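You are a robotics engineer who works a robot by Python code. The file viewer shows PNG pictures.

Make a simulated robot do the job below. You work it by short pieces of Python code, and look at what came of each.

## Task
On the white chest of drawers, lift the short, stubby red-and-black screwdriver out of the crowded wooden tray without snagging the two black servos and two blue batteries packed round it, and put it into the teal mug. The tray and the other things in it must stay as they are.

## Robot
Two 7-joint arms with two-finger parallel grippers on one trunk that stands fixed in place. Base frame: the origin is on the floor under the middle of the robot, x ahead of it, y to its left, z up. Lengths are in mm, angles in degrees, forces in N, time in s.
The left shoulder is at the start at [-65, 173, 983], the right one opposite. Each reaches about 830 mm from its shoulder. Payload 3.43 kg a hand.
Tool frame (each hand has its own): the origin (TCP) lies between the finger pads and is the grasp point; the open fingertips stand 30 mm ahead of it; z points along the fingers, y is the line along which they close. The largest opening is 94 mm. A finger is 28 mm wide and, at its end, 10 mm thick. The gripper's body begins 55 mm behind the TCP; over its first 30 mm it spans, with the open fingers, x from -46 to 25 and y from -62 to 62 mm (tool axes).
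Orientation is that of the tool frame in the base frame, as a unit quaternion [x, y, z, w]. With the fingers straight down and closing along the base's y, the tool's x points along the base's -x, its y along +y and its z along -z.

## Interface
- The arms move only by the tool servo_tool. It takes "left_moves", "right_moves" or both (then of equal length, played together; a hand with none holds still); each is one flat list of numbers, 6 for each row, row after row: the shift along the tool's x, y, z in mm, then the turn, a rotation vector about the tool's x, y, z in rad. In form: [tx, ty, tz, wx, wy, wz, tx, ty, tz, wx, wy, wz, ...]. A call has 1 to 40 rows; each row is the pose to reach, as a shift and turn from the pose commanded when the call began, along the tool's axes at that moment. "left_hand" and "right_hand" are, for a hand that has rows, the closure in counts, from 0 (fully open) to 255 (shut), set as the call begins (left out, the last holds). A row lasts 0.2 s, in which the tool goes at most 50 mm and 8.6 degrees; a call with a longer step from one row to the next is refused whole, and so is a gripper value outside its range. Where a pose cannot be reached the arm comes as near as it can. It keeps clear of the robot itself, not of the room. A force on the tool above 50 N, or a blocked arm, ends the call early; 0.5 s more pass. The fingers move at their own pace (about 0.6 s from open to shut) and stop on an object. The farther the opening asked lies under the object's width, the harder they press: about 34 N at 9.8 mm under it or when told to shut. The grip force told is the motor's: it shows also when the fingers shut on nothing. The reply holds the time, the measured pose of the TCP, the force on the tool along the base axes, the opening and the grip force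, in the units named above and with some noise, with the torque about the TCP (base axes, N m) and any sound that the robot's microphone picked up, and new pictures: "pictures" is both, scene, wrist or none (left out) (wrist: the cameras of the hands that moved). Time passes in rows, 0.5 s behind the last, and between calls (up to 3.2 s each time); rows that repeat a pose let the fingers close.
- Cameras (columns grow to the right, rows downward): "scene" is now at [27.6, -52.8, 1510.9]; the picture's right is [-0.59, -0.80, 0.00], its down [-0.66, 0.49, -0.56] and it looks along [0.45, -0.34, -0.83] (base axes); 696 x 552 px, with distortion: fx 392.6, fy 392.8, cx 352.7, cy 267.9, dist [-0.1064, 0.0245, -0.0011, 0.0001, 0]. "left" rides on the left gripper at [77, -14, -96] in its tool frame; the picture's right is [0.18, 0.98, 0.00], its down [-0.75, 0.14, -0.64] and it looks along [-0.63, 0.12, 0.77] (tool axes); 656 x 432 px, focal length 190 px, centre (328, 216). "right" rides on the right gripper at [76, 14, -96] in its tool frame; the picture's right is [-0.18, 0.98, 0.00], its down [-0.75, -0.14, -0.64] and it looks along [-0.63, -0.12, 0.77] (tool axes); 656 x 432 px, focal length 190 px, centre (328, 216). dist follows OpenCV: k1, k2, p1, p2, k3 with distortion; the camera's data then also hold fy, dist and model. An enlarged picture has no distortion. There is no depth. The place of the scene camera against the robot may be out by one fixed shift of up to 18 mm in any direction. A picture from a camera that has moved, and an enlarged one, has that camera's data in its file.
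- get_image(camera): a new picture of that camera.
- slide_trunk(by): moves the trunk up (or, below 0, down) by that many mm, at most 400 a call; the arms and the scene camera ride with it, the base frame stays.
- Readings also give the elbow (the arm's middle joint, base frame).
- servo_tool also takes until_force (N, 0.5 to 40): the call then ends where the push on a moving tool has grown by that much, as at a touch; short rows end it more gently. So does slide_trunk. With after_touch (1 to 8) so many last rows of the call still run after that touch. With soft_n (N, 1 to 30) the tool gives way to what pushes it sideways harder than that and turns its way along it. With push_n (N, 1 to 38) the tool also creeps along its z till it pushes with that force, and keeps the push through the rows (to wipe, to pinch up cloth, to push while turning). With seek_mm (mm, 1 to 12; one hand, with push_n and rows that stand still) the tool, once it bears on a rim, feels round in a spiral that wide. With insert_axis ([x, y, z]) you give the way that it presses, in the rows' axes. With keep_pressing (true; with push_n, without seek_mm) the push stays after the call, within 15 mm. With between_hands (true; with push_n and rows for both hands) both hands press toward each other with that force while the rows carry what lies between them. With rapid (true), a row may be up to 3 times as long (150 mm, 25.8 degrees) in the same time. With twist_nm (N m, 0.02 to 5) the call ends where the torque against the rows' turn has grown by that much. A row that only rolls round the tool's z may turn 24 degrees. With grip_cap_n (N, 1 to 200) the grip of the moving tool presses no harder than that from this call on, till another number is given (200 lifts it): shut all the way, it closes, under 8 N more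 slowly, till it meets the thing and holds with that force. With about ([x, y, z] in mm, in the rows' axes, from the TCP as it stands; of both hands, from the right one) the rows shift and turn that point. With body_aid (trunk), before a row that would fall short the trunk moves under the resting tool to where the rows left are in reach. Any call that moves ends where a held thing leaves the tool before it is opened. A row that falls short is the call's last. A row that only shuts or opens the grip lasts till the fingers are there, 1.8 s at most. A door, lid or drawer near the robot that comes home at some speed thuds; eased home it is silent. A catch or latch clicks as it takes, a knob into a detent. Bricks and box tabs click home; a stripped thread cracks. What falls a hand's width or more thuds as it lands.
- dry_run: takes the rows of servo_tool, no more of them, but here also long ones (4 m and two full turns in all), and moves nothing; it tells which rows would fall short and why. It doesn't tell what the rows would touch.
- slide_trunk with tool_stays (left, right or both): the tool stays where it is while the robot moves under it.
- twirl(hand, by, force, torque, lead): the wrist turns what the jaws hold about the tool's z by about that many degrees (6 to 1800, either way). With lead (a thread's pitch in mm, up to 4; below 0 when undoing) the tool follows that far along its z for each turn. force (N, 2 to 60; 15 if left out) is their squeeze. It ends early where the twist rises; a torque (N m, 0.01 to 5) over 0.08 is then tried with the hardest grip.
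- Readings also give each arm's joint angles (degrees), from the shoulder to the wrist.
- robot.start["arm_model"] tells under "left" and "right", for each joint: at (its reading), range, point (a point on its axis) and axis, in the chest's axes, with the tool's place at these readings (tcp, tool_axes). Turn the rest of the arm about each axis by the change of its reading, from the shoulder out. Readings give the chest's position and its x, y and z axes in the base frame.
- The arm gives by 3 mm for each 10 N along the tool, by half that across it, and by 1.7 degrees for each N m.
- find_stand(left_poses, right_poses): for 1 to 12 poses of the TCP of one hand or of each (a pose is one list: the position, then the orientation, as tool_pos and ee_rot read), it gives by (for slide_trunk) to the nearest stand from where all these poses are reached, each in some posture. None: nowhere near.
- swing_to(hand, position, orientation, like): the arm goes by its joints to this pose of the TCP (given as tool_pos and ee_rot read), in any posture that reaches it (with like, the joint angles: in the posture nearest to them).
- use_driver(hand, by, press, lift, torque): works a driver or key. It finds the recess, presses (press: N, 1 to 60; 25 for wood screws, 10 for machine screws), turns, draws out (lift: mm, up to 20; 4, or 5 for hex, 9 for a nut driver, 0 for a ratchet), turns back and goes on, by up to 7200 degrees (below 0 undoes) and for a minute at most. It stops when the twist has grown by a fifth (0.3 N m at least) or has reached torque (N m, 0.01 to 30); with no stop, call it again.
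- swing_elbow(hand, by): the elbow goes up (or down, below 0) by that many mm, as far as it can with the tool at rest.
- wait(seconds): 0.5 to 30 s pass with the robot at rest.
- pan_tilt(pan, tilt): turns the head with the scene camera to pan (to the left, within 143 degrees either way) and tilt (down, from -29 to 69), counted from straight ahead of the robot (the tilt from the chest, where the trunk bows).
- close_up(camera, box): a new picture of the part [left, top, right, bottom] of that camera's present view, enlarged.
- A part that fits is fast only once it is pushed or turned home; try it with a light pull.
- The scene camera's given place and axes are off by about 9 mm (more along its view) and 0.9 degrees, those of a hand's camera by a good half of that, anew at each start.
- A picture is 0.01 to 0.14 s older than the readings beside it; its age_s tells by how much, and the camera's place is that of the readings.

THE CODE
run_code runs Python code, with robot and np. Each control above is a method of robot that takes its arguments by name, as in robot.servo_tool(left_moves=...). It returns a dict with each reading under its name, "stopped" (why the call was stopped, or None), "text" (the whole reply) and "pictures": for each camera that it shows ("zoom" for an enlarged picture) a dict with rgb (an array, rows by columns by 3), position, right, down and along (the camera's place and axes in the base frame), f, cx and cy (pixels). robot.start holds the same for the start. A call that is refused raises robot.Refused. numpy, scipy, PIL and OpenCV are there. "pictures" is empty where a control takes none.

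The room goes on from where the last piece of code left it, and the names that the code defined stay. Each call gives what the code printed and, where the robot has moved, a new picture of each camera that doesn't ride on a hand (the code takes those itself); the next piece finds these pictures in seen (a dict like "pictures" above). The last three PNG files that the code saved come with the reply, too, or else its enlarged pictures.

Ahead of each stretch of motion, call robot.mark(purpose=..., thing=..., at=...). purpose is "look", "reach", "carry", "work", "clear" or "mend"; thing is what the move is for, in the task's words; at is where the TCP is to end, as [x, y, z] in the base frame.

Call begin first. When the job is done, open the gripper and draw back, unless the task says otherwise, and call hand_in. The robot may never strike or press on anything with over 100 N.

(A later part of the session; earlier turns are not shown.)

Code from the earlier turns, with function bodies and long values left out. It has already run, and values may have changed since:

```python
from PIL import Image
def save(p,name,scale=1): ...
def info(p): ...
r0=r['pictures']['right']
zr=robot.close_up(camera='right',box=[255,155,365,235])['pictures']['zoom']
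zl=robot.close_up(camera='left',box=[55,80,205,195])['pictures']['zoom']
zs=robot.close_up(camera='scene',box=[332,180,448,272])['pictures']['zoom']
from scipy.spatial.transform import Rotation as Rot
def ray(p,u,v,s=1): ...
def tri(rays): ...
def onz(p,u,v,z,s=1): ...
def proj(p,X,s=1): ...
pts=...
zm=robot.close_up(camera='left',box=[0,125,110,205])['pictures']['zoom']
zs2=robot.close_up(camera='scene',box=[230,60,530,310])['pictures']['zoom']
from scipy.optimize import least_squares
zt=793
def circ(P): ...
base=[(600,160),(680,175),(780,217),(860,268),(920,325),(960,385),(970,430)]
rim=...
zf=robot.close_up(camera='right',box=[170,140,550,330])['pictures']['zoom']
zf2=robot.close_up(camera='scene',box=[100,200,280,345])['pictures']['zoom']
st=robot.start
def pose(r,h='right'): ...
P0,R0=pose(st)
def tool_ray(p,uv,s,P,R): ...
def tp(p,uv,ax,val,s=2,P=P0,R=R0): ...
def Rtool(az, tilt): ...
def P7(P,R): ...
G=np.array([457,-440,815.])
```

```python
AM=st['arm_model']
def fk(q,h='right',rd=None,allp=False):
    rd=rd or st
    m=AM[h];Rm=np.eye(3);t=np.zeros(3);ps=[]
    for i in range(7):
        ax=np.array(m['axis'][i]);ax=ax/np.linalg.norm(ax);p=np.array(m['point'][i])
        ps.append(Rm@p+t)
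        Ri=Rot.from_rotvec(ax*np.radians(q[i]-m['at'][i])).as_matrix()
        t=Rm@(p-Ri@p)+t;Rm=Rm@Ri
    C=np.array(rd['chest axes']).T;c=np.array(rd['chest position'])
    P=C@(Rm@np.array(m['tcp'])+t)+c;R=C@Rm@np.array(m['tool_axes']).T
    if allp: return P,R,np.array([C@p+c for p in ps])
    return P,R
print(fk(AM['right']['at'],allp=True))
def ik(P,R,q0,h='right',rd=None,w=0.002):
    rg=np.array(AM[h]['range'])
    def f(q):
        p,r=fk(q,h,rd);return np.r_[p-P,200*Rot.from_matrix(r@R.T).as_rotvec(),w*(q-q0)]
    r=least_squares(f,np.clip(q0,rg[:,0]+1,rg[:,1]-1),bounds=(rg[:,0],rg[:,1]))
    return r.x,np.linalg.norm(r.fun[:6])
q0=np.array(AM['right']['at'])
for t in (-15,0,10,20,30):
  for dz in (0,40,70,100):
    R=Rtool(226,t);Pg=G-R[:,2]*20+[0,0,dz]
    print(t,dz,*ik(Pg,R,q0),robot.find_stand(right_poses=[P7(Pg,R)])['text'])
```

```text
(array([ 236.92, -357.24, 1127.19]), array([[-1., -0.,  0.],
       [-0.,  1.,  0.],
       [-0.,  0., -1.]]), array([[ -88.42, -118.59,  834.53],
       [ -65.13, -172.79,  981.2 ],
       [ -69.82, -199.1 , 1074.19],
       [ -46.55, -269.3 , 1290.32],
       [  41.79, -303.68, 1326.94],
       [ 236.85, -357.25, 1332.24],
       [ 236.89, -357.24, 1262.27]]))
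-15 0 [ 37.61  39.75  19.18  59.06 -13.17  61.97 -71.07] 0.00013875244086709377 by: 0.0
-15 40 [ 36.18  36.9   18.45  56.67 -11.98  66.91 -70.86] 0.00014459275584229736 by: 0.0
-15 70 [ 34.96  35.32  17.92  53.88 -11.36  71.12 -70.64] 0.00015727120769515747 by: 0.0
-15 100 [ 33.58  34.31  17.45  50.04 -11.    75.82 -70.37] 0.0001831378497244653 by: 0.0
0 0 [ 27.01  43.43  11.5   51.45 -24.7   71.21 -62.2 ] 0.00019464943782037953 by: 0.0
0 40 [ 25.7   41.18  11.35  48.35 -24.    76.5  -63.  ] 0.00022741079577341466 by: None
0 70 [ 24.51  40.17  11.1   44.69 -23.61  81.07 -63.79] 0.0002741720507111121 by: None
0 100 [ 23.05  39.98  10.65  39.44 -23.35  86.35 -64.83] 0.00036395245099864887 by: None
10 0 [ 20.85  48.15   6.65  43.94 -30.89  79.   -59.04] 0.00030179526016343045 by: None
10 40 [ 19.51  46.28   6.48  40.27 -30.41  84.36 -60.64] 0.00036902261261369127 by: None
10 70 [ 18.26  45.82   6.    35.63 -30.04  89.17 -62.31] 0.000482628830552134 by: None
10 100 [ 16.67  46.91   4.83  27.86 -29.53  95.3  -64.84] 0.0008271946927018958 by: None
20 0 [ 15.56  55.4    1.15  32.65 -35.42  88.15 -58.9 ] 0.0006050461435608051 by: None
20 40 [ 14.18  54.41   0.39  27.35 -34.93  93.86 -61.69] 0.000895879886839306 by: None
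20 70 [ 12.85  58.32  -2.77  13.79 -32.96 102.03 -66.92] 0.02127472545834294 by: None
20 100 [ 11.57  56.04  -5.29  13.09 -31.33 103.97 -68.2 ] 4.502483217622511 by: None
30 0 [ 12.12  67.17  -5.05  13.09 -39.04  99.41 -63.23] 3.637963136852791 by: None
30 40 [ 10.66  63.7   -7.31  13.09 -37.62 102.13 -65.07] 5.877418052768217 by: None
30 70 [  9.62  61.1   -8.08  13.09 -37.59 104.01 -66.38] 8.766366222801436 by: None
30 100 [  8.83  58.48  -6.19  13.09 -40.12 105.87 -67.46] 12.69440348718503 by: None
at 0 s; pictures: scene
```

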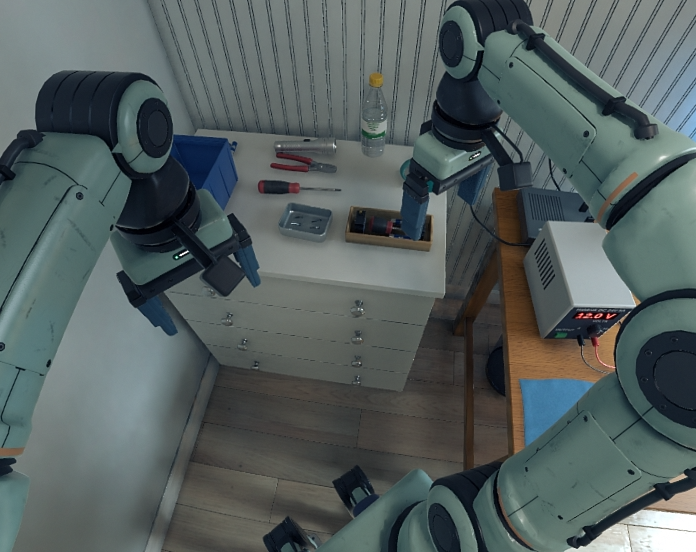

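```python
def rows(poses,Pc,Rc):
    out=[]
    for P,R in poses:
        out+= [*map(float,Rc.T@(np.array(P)-Pc)),*map(float,Rot.from_matrix(Rc.T@R).as_rotvec())]
    return out
Pc,Rc=P0.copy(),R0.copy()
for t in (0,10,15,20):
    R=Rtool(226,t);Pg=G-R[:,2]*20
    ps=[(Pg+[0,0,100],R),(Pg+[0,0,60],R),(Pg,R),(Pg+[0,0,60],R)]
    print(t,robot.dry_run(right_moves=rows(ps,Pc,Rc))['text'])
for az in (130,140,160):
  for t in (-30,-45,-60,-75):
    R=Rtool(226,10);Pg=G-R[:,2]*20
    R2=Rtool(az,t);P2=np.array([508,-642,890.])-R2[:,2]*20
    ps=[(Pg+[0,0,80],R),(P2+[0,0,90],R2),(P2,R2)]
    print(az,t,robot.dry_run(right_moves=rows(ps,Pc,Rc))['text'],*ik(P2+[0,0,90],R2,q0))
```

```text
0 every row is in reach
10 every row is in reach
15 every row is in reach
20 right hand would fall short: row 1 (row 1: the arm is stretched; short by 9.0 mm and 1.0 degrees; another posture of the arm reaches the last pose; with body_aid the robot looks for a place from which the rows are in reach)
130 -30 right hand would fall short: row 2, 3 (row 2: the arm is stretched; short by 153.0 mm and 71.0 degrees; the last pose is in reach with the trunk moved by 50.0 mm; with body_aid the robot looks for a place from which the rows are in reach) [ 28.75  48.5  -10.16  13.09 -10.47  65.6   13.61] 25.22078511032506
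130 -45 every row is in reach [ 25.58  37.08  -9.42  40.74 -23.08  41.42  24.26] 0.00014449483055595642
130 -60 every row is in reach [  3.65  35.16 -46.81  64.87  -8.68  10.01  27.71] 0.0004027166128833375
130 -75 every row is in reach [  8.96  32.25 -33.31  76.29  36.75 -20.59 -24.98] 0.0003613206443569286
140 -30 right hand would fall short: row 2, 3 (row 2: the arm is stretched; short by 160.0 mm and 67.0 degrees; the last pose is in reach with the trunk moved by 50.0 mm; with body_aid the robot looks for a place from which the rows are in reach) [ 30.67  48.08 -10.48  13.09  -3.26  65.21   1.2 ] 23.689481543414963
140 -45 every row is in reach [ 31.25  35.06  -2.67  43.23 -15.43  38.28   7.71] 0.00011647769146230151
140 -60 every row is in reach [ 20.43  28.56 -21.1   66.73  -7.38   6.82   7.72] 0.00026677518466002476
140 -75 every row is in reach [ 26.8   27.6  -11.3   78.11   8.44 -19.9  -12.66] 0.0002394731560678788
160 -30 right hand would fall short: row 2, 3 (row 2: the arm is stretched; short by 172.0 mm and 59.0 degrees; the last pose is in reach with the trunk moved by 50.0 mm; with body_aid the robot looks for a place from which the rows are in reach) [ 35.53  47.55  -3.9   13.09   4.11  66.15 -22.55] 28.635454101978073
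160 -45 every row is in reach [ 43.24  39.03  13.76  34.19  -1.89  46.11 -25.75] 0.00023732121119310223
160 -60 every row is in reach [ 59.72  32.48  34.37  60.53   1.84  16.68 -36.38] 0.0002887413238497673
160 -75 every row is in reach [ 76.53  40.52  60.69  72.05 -32.32  -4.31 -18.05] 0.00035984066377024336
at 0 s; pictures: scene
```

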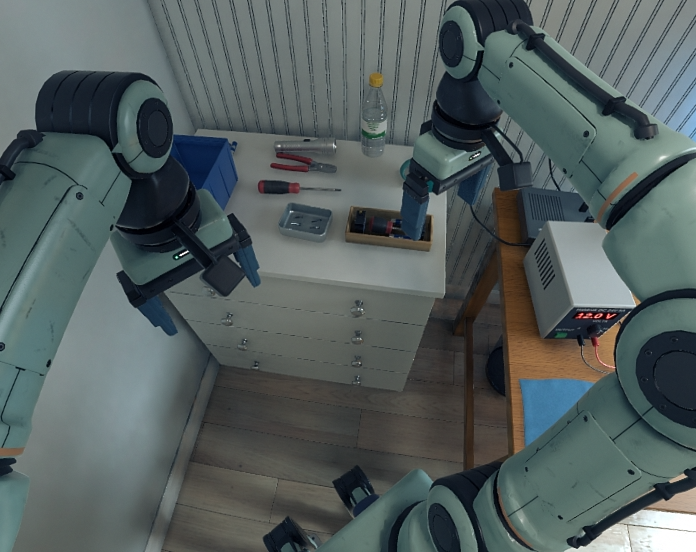

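```python
def ease(s): return 0.5-0.5*np.cos(np.pi*s)
def slerp(Ra,Rb,s): return Ra@Rot.from_rotvec(s*Rot.from_matrix(Ra.T@Rb).as_rotvec()).as_matrix()
def bez(ps,s):
    ps=[np.array(p,float) for p in ps]
    while len(ps)>1: ps=[a*(1-s)+b*s for a,b in zip(ps,ps[1:])]
    return ps[0]
def go(poses,**kw):
    global Pc,Rc,last
    last=robot.servo_tool(right_moves=rows(poses,Pc,Rc),**kw)
    if last['stopped'] is None: Pc,Rc=np.array(poses[-1][0],float),poses[-1][1]
    else: Pc,Rc=pose(last)
    P,R=pose(last)
    print('stopped',last['stopped'],'P',P,'err',P-poses[-1][0],np.degrees(Rot.from_matrix(R@poses[-1][1].T).as_rotvec()),'F',last['right_ft_force'],'open',last['right_opening'],last['right_gripper_force'],'q',last['right_joint angles'])
    return last
Rg=Rtool(226,15);Pg=np.array([459,-438,817.])-Rg[:,2]*20
Ph=Pg+[0,0,75]
n=14
path=[(bez([Pc,[400,-410,1060],Ph+[0,0,60],Ph],ease(i/n)),slerp(Rc,Rg,ease(i/n))) for i in range(1,n+1)]
d=robot.dry_run(right_moves=rows(path,Pc,Rc));print(d['text'])
print(np.linalg.norm(np.diff([p for p,_ in path],axis=0),axis=1))
q=q0
for P,R in path: q,e=ik(P,R,q);print(q,round(e,2))
if d['text'].startswith('every'):
    robot.mark(purpose='reach',thing='stubby red-and-black screwdriver',at=list(map(float,Ph)))
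    h1=go(path,right_hand=100,pictures='both')
    r1=h1['pictures']['right'];save(r1,'r1.png',2)
```

```text
every row is in reach
[19.81 30.43 37.71 41.25 41.27 38.46 33.75 28.11 22.3  16.76 11.64  6.86
  2.27]
[ 18.83 -10.71   7.4   85.6  -16.17  91.81 -15.93] 0.0
[ 18.72  -7.22   7.52  82.91 -17.01  91.57 -17.24] 0.0
[ 18.56  -1.79   7.69  78.41 -18.39  91.48 -19.51] 0.0
[ 18.32   5.11   7.88  72.19 -20.25  91.84 -22.78] 0.0
[ 17.97  12.92   8.02  64.49 -22.47  92.8  -27.08] 0.0
[ 17.5   21.13   8.03  55.71 -24.91  94.31 -32.34] 0.0
[ 16.93  29.26   7.85  46.4  -27.36  96.19 -38.37] 0.0
[ 16.32  36.91   7.47  37.13 -29.64  98.16 -44.82] 0.0
[ 15.76  43.69   6.94  28.61 -31.6   99.95 -51.21] 0.0
[ 15.35  49.05   6.38  21.97 -33.13 101.13 -56.87] 0.0
[ 15.25  51.75   6.02  19.8  -34.17 100.69 -60.68] 0.0
[ 15.4   51.85   5.93  22.05 -34.77  98.74 -62.38] 0.0
[ 15.55  51.42   5.9   24.41 -35.12  97.15 -63.13] 0.0
[ 15.59  51.22   5.89  25.29 -35.25  96.58 -63.36] 0.0
stopped None P [ 464.9 -434.9  910.9] err [ 2.3  -0.62 -0.42] [-0.04  0.08 -0.06] F [-0.4, 0.4, -0.2] open 57.4 0.0 q [15.4, 52.5, 5.3, 23.2, -34.9, 97.3, -63.9]
at 3 s; pictures: scene, r1.png
```

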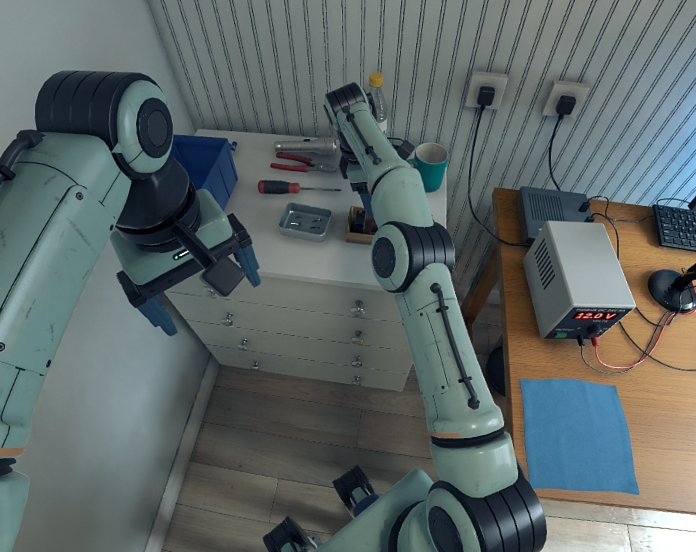

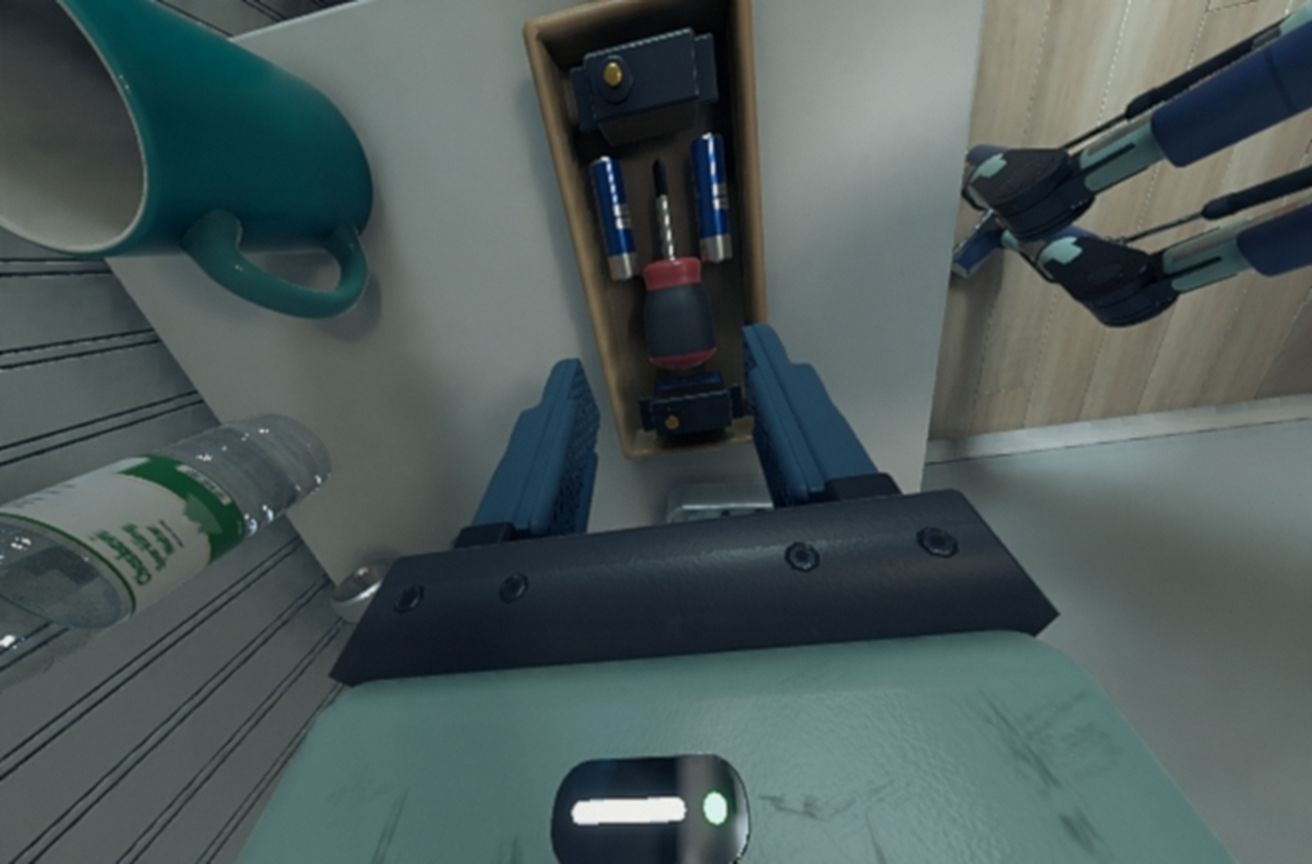

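```python
a=robot.close_up(camera='right',box=[245,105,435,235]);print(a['text']);a1=a['pictures']['zoom'];print(info(a1));save(a1,'a1.png',2)
a2=robot.close_up(camera='right',box=[220,0,430,140])['pictures']['zoom'];save(a2,'a2.png',2)
a3=robot.close_up(camera='left',box=[30,80,215,230])['pictures']['zoom'];save(a3,'a3.png',2)
print(h1['text'])
```

```text
3.32 times; it has an f, cx and cy of its own
{'position': array([ 421.8, -461.3, 1024.4]), 'right': array([-0.58,  0.81, -0.05]), 'down': array([0.72, 0.54, 0.42]), 'along': array([ 0.37,  0.21, -0.91]), 'f': 632.3, 'cx': 288.1, 'cy': 368.9, 'age_s': 0.089}
time: 3.2
left_tool_pos: [293.5, -52.2, 1141.2]
left_ee_rot: [0.0, 1.0, 0.0, 0.0]
left_ft_force: [0.5, 0.6, 0.2]
left_ft_torque: [-0.01, 0.02, 0.01]
left_opening: 94.1
left_gripper_force: 0.1
left_joint angles: [-53.9, 24.1, -5.9, 67.0, -17.8, 97.7, 45.7]
left_elbow: [84.7, 148.0, 1272.8]
right_tool_pos: [464.9, -434.9, 910.9]
right_ee_rot: [-0.387, 0.913, -0.051, -0.121]
right_ft_force: [-0.4, 0.4, -0.2]
right_ft_torque: [-0.03, -0.02, 0.01]
right_opening: 57.4
right_gripper_force: 0.0
right_joint angles: [15.4, 52.5, 5.3, 23.2, -34.9, 97.3, -63.9]
right_elbow: [219.6, -297.9, 1072.4]
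right joints allow a turn about the tool's z of: [240.0, -110.0]
trunk travel left (down, up): [-262.0, 74.0]
chest position: [-94.6, 0.5, 985.9]
chest axes: [[0.9876, 0.0, -0.1569], [0.0, 1.0, 0.0001], [0.1569, -0.0001, 0.9876]]
head pan, tilt: [-36.4, 55.6]
at 3 s; pictures: a1.png, a2.png, a3.png
```

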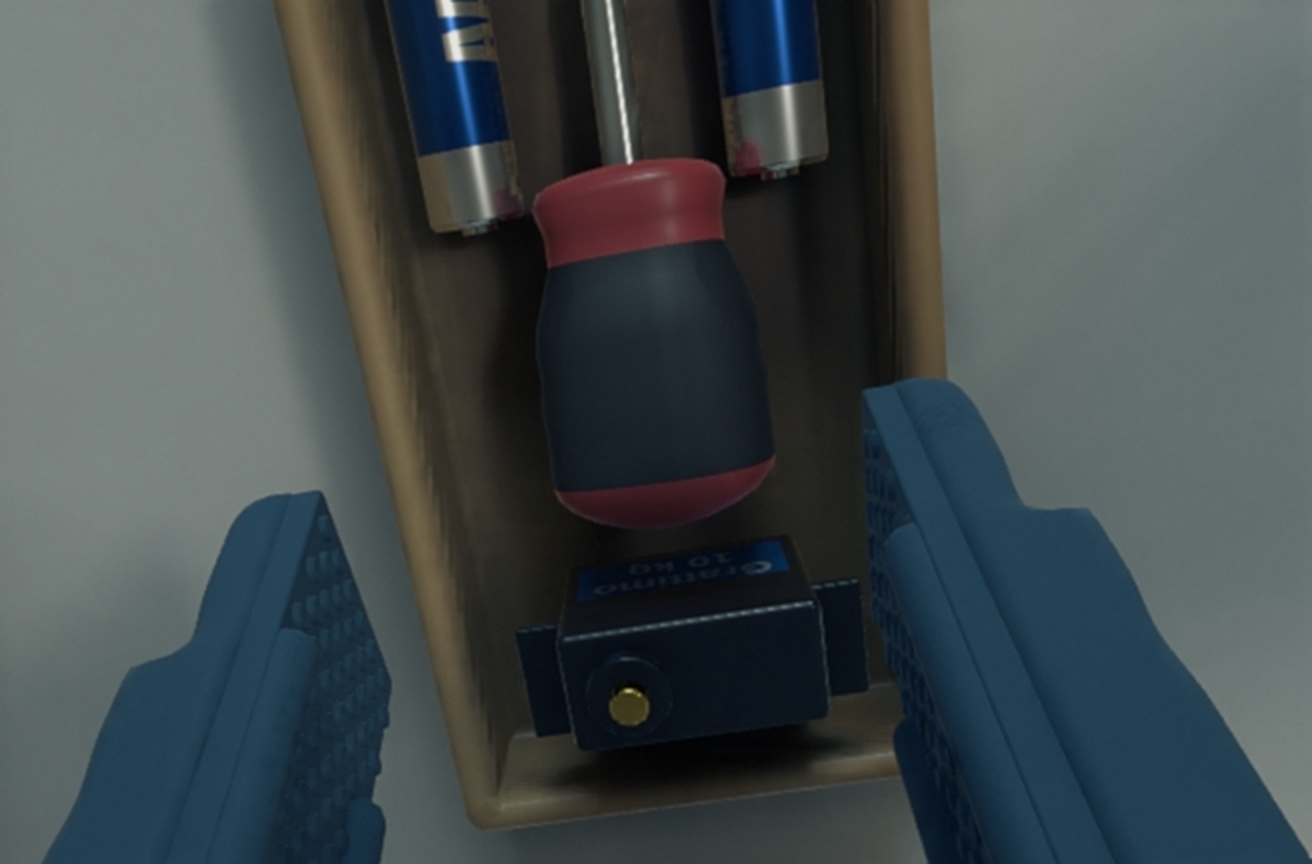

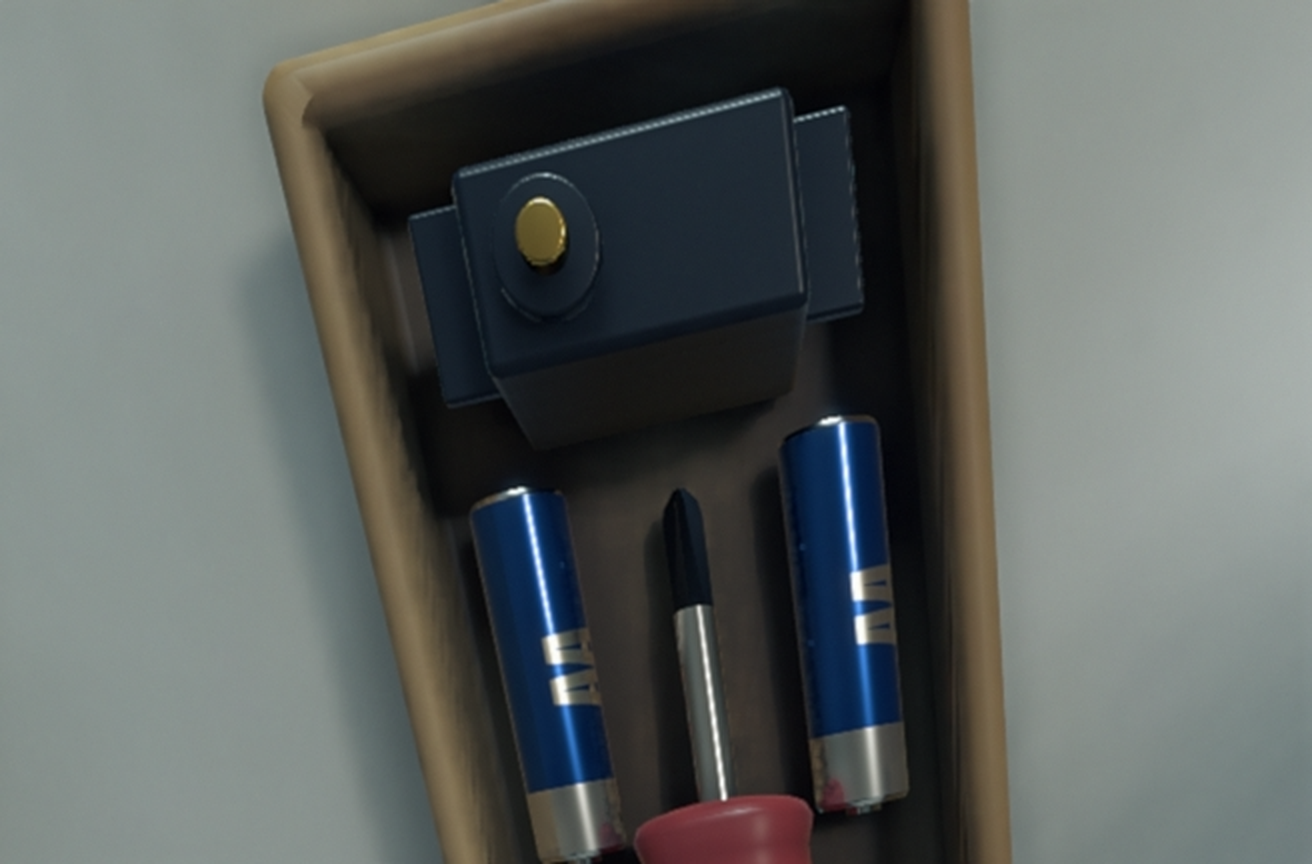

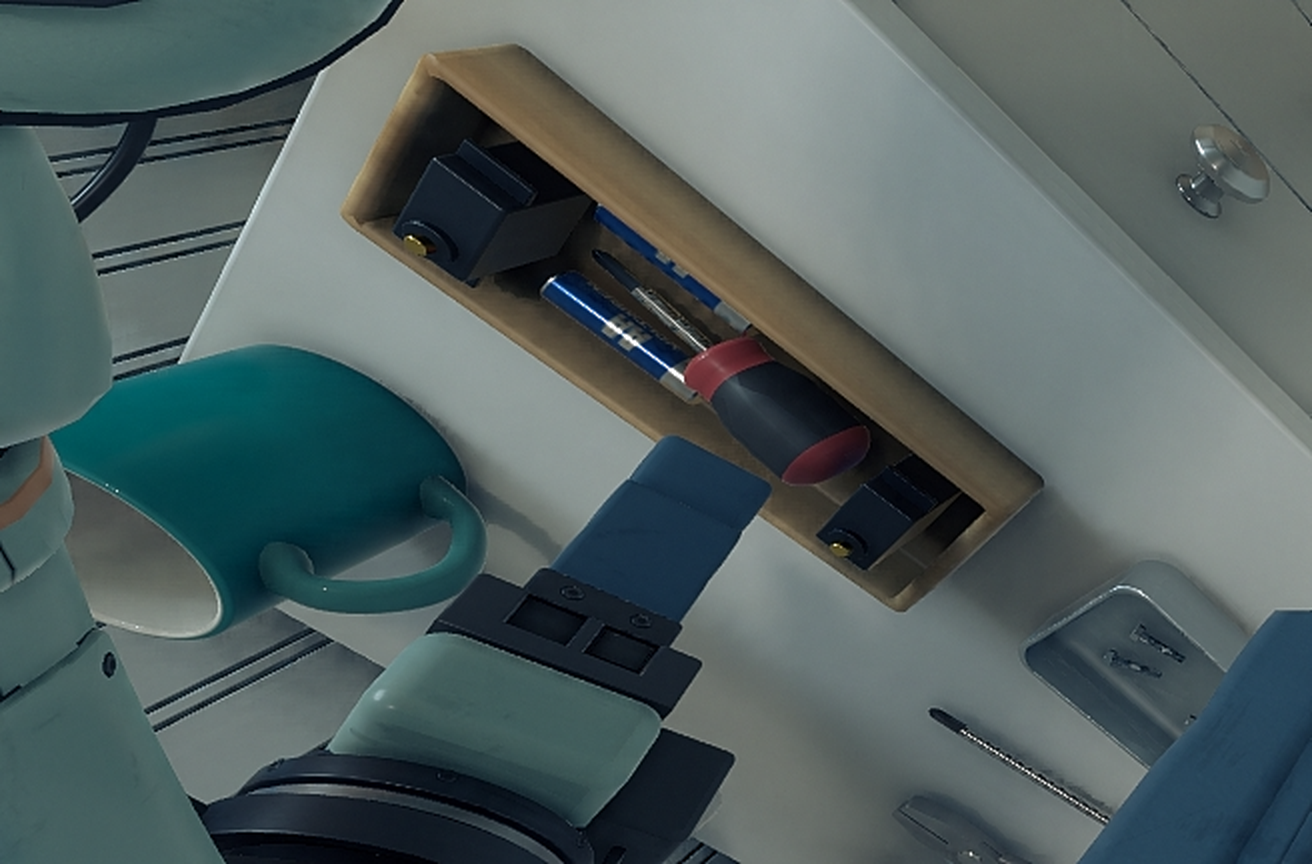

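```python
P1,R1=pose(h1)
# better hand orientation from the camera axes (more digits)
def camR(p): return np.stack([p['right'],p['down'],p['along']],1)
Rct=R0.T@camR(r0)
R1=Rot.from_matrix(camR(a1)@Rct.T).as_matrix()
def corr(p,c):
    C=camR(p);q=dict(p);q['position']=np.array(p['position'])+C@c[:3]
    C2=C@Rot.from_rotvec(np.radians(c[3:6])).as_matrix()
    q['right'],q['down'],q['along']=C2.T
    return q
obs=[]
for k,v in pts.items():
    if k in('NB','NT'):continue
    sg=1.5 if k in('gA','gB','tip') else 5
    for p,cn,uv in zip((zr,zl,zs),'rls',v):
        if uv: obs.append((k,p,cn,uv,sg))
obs+=[('gA',a1,'r',(629,707),1.5),('gB',a2,'r',(540,230),1.5),('tip',a2,'r',(681,489),2),('FB',a1,'r',(474,826),5),('FT',a2,'r',(266,76),6),
 ('sA1',a1,'r',(817,602),3),('sA1',zr,'r',(846,598),3),('sA1',zs,'s',(381,531),3),('sA1',zl,'l',(871,633),3),
 ('sA2',a1,'r',(829,716),3),('sA2',zr,'r',(912,637),3),('sA2',zs,'s',(274,524),3),('sA2',zl,'l',(937,681),3),
 ('sB1',a2,'r',(806,298),3),('sB1',zr,'r',(402,366),3),('sB1',zl,'l',(405,279),3),
 ('sB2',a2,'r',(789,88),3),('sB2',zr,'r',(321,324),3),('sB2',zl,'l',(309,207),3),
 ('sB3',a2,'r',(491,377),3),('sB3',zr,'r',(330,490),3),('sB3',zl,'l',(352,367),3),
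]
names=sorted({o[0] for o in obs})
X0=np.array([tri([ray(p,*uv,2) for k,p,c,uv,s in obs if k==nm])[0] for nm in names])
fing=[(zf,P0,R0,93.9,[(790,169),(329,254),(785,285),(374,350)]),(a1,P1,R1,57.3,[(863,390),(321,490),(873,612),(391,688)])]
def res(x):
    cs={'r':x[:6],'l':x[6:12],'s':x[12:18]};w,e,L=x[18:21];X=x[21:].reshape(-1,3)
    r=[x[:3]/3,x[3:6]/.35,x[6:9]/3,x[9:12]/.35,x[12:15]/9,x[15:18]/.6,[(w-14)/.7,e/.7,(L-30)/.7]]
    for k,p,c,uv,s in obs: r.append((proj(corr(p,cs[c]),X[names.index(k)],2)-uv)/s)
    for p,P,R,o,uvs in fing:
        for (sx,sy),uv in zip([(1,1),(1,-1),(-1,1),(-1,-1)],uvs):
            if uv: r.append((proj(corr(p,cs['r']),P+R@[sx*w,sy*(o/2+e),L],2)-uv)/(np.array([1.5,1.5]) if sx>0 else np.array([2.,6])))
    return np.concatenate(r)
sol=least_squares(res,np.r_[np.zeros(18),14,0,30,X0.ravel()],loss='soft_l1')
x=sol.x;cr,cl,cs_=x[:6],x[6:12],x[12:18]
print(cr,cl,cs_,x[18:21],np.sqrt(np.mean(sol.fun**2)));print(sol.fun[-16:])
XX=dict(zip(names,x[21:].reshape(-1,3)))
for k in names:print(k,XX[k])
```

```text
[-1.98 -0.59  4.37 -0.07 -0.02  0.66] [-0.45 -1.61 -3.38  0.33 -0.11 -0.1 ] [ 0.35  6.93 14.71 -0.51  0.19  0.61] [13.69  0.59 29.84] 0.5150384784461597
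[ 0.01  0.19 -0.27 -0.49 -0.06  0.21  0.47  0.38 -0.35  0.57 -0.43 -0.3
  0.65 -0.76  0.6  -0.47]
FB [ 526.28 -421.88  829.42]
FT [ 393.53 -554.56  828.09]
NBb [ 467.91 -363.53  800.8 ]
NBi [ 465.99 -369.86  832.03]
NTb [ 336.6  -496.23  798.47]
NTi [ 342.74 -495.6   828.95]
gA [ 485.39 -418.54  848.59]
gB [ 390.82 -513.17  848.1 ]
sA1 [ 457.8  -404.51  842.02]
sA2 [ 471.29 -390.92  841.56]
sB1 [ 376.84 -485.64  840.88]
sB2 [ 363.42 -498.57  841.51]
sB3 [ 404.53 -512.95  840.19]
tip [ 397.02 -490.76  813.76]
at 3 s; pictures: none, as the robot has not moved
```

```python
A1,A2,ZR=corr(a1,cr),corr(a2,cr),corr(zr,cr);ZL=corr(zl,cl);ZS=corr(zs,cs_)
def mid(p,a,b):
    o,d1=ray(p,*a,2);_,d2=ray(p,*b,2);d=d1+d2;return (o,d/np.linalg.norm(d)),np.arccos(d1@d2)
def ring(L):
    ms=[mid(*l) for l in L];c,e=tri([m[0] for m in ms])
    print(c,e,[round(2*np.linalg.norm(c-m[0][0])*np.sin(m[1]/2),1) for m in ms]);return c
cb=ring([(A1,(556,491),(774,455)),(ZR,(781,510),(702,634)),(ZL,(764,625),(872,556)),(ZS,(501,437),(466,625))])
cn=ring([(A1,(549,267),(723,238)),(ZR,(657,453),(598,550)),(ZL,(670,521),(755,470)),(ZS,(665,493),(640,635))])
csft=ring([(A2,(676,610),(712,604)),(ZR,(495,407),(483,427)),(ZL,(568,380),(588,372))])
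ax=XX['tip']-cb;print('axis az',np.degrees(np.arctan2(ax[1],ax[0]))%360,'pitch',np.degrees(np.arcsin(ax[2]/np.linalg.norm(ax))),np.linalg.norm(ax))
az=225.2
U=np.array([np.cos(np.radians(az)),np.sin(np.radians(az)),0]);V=Rtool(az,0)[:,1]
def tf(X): return np.array([(X-cb)@U,(X-cb)@V,X[2]])
for k in names:print(k,tf(XX[k]))
print('neck',tf(cn),'TCP',tf(P1))
for k,uv,zz in [('Lout',(275,0),828),('Lout',(372,440),828),('Lout',(466,810),828),('Rout',(930,0),828),('Rout',(946,370),828),('Rin',(878,0),828),('Rin',(897,370),828),('Lin',(325,0),828),('Lin',(413,440),828),('butt',(665,527),cb[2]),('batL',(478,233),809),('batR',(781,177),809),('collar',(630,165),822)]:
    print(k,tf(onz(A1,*uv,zz,2)))
import cv2
def ortho(p,z,ur=(-60,110),vr=(-50,50),s=7):
    us=np.arange(ur[0],ur[1],1/s);vs=np.arange(vr[0],vr[1],1/s)
    Xw=cb[None,None]+us[None,:,None]*U+vs[:,None,None]*V;Xw[...,2]=z
    m=proj(p,Xw).astype('float32');im=cv2.remap(np.asarray(p['rgb']).astype('uint8'),m[...,0],m[...,1],cv2.INTER_CUBIC)
    im=(255*(im/255.)**.55).astype('uint8')
    for u in range(ur[0],ur[1],10):
        for v in range(vr[0],vr[1],10): cv2.circle(im,(int((u-ur[0])*s),int((v-vr[0])*s)),2,(255,255,0) if u and v else (0,255,0),-1)
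    return im
Image.fromarray(ortho(A1,828)).save('o1.png')
ms=robot.close_up(camera='scene',box=[370,115,486,207])['pictures']['zoom'];save(ms,'ms.png',2)
mr=robot.close_up(camera='right',box=[0,0,220,165])['pictures']['zoom'];save(mr,'mr.png',2)
```

```text
[ 458.72 -430.91  822.79] [0.4  0.54 0.58 0.18] [np.float64(34.3), np.float64(35.9), np.float64(34.7), np.float64(35.8)]
[ 435.53 -453.56  818.72] [0.3  0.43 0.64 0.08] [np.float64(26.1), np.float64(27.2), np.float64(25.8), np.float64(27.0)]
[ 408.05 -480.24  814.62] [0.48 0.75 0.54] [np.float64(5.4), np.float64(5.5), np.float64(5.1)]
axis az 224.13124875001094 pitch -5.999527307014069 86.43094419102097
FB [-54.01 -41.58 829.42]
FT [133.68 -40.88 828.09]
NBb [-54.29  40.95 800.8 ]
NBi [-48.44  37.85 832.03]
NTb [132.4   40.62 798.47]
NTi [127.63  36.7  828.95]
gA [-27.57 -10.21 848.59]
gB [106.22  -9.79 848.1 ]
sA1 [-18.08  19.25 842.02]
sA2 [-37.23  19.25 841.56]
sB1 [ 96.53  19.53 840.88]
sB2 [115.16  19.95 841.51]
sB3 [ 96.4  -19.36 840.19]
tip [ 85.94   1.6  813.76]
neck [ 32.41   0.49 818.72] TCP [ -1.52  -7.2  910.9 ]
Lout [ 72.32 -41.99 828.  ]
Lout [ 13.48 -43.36 828.  ]
Lout [-51.34 -42.73 828.  ]
Rout [ 56.84  43.   828.  ]
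Rout [  9.28  42.47 828.  ]
Rin [ 58.05  36.37 828.  ]
Rin [ 10.48  35.48 828.  ]
Lin [ 71.12 -35.39 828.  ]
Lin [ 12.44 -37.16 828.  ]
butt [ -8.72  -1.5  822.79]
batL [ 38.68 -23.62 809.  ]
batR [ 38.42  23.55 809.  ]
collar [ 44.23   1.31 822.  ]
at 3 s; pictures: o1.png, ms.png, mr.png
```

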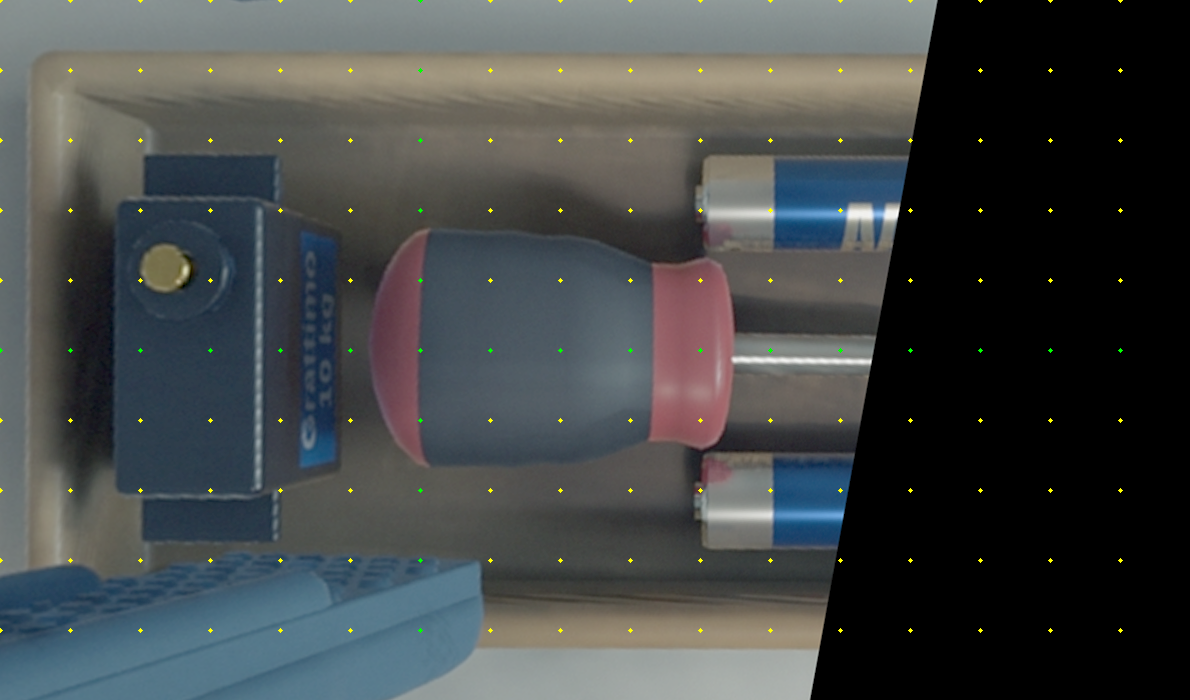

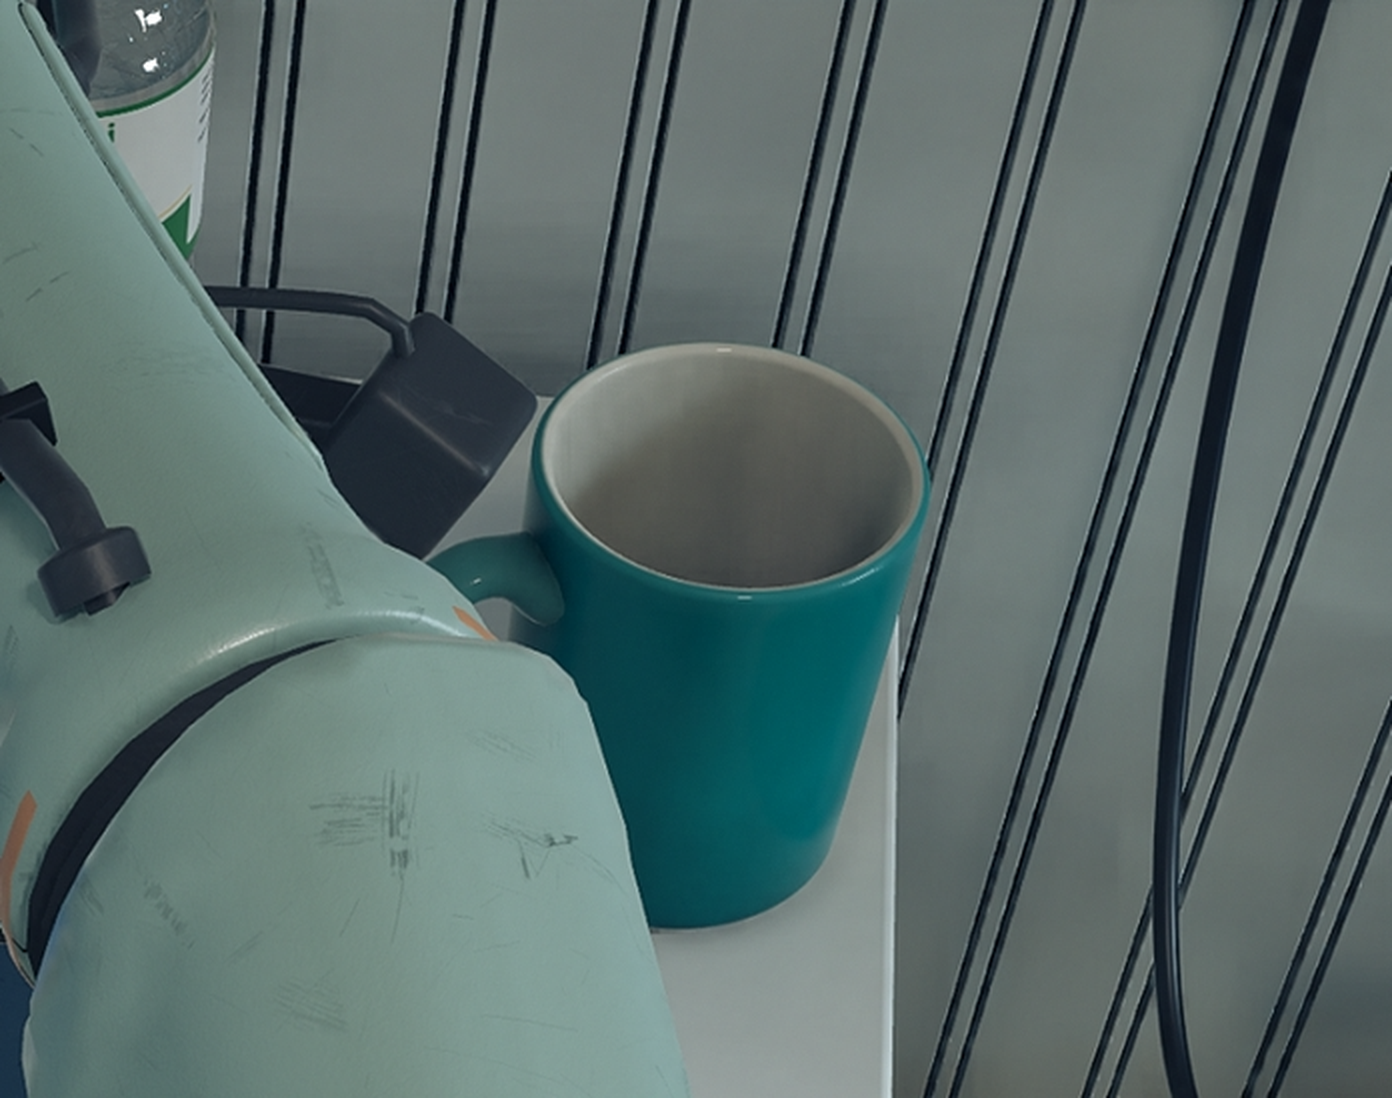

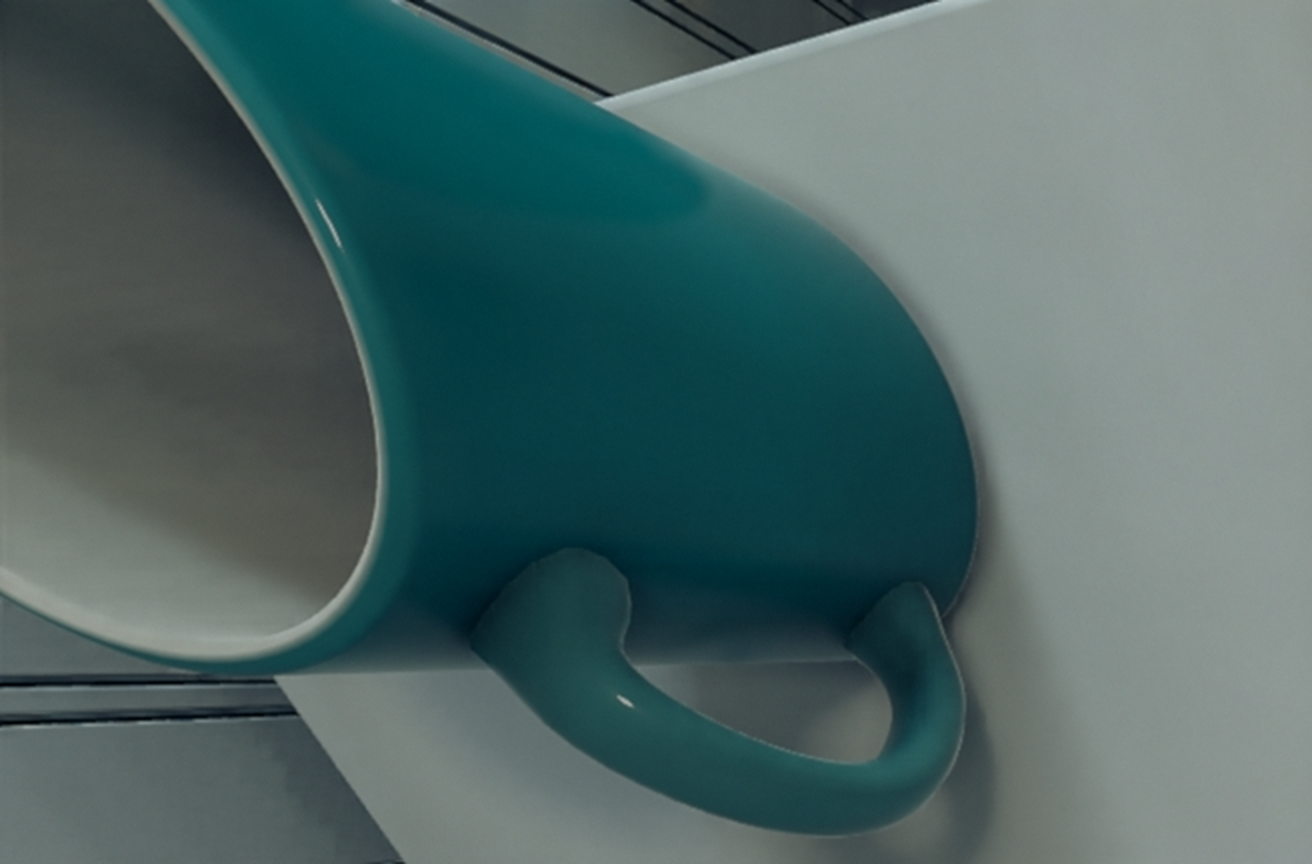

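```python
MS,MR,ZM=corr(ms,cs_),corr(mr,cr),corr(zm,cl)
rimobs=[(MS,[(541,455),(560,512),(620,563),(740,589),(840,575),(900,535),(923,485),(895,420),(820,364),(720,344),(620,358),(565,397)]),
 (MR,[(158,0),(250,120),(325,250),(370,370),(385,470),(365,575),(320,635),(240,660),(120,645),(0,594)]),
 (ZM,[(0,333),(100,349),(200,387),(300,440),(400,512),(470,580),(510,660),(480,700),(420,708),(320,693),(200,645)])]
def f(c): return np.concatenate([[np.linalg.norm(onz(p,*uv,c[2],2)[:2]-c[:2])-c[3] for uv in L] for p,L in rimobs])
s=least_squares(f,[505,-635,895,38]);mug=s.x;print(mug,np.abs(s.fun).max())
print(mr['position'],a1['position'],r1['position'])
Rg=Rtool(225,15)
Gp=cb+7*U+[0,0,-0.8]
Pg=Gp-Rg[:,2]*21
Pa=Pg+[0,0,28]
print(Pg,tf(Pg))
n=6
path=[(bez([Pc,Pa+[0,0,22],Pa],ease(i/n)),slerp(Rc,Rg,ease(i/n))) for i in range(1,n+1)]
print(robot.dry_run(right_moves=rows(path,Pc,Rc))['text'])
robot.mark(purpose='reach',thing='stubby red-and-black screwdriver',at=list(map(float,Pg)))
h2=go(path,right_hand=136,pictures='none')
b1=robot.close_up(camera='right',box=[235,105,435,245])['pictures']['zoom'];save(b1,'b1.png',2)
B1=corr(b1,cr);Image.fromarray(ortho(B1,828)).save('o2.png')
b3=robot.close_up(camera='left',box=[80,100,215,200])['pictures']['zoom'];save(b3,'b3.png',2)
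print(tf(pose(h2)[0]))
```

```text
[ 497.91 -634.67  896.77   37.54] 1.478172945782184
[ 421.8 -461.3 1024.4] [ 421.8 -461.3 1024.4] [ 421.8 -461.3 1024.4]
[ 457.63 -432.03  842.27] [  1.56  -0.02 842.27]
every row is in reach
stopped None P [ 457.3 -431.1  870.7] err [-0.33  0.93  0.43] [ 0.03  0.19 -0.07] F [-0.6, -0.4, -0.2] open 44.0 0.1 q [17.1, 48.3, 5.2, 39.2, -34.1, 87.1, -57.5]
[  1.14   0.87 870.7 ]
at 5 s; pictures: scene, b1.png, o2.png, b3.png
```

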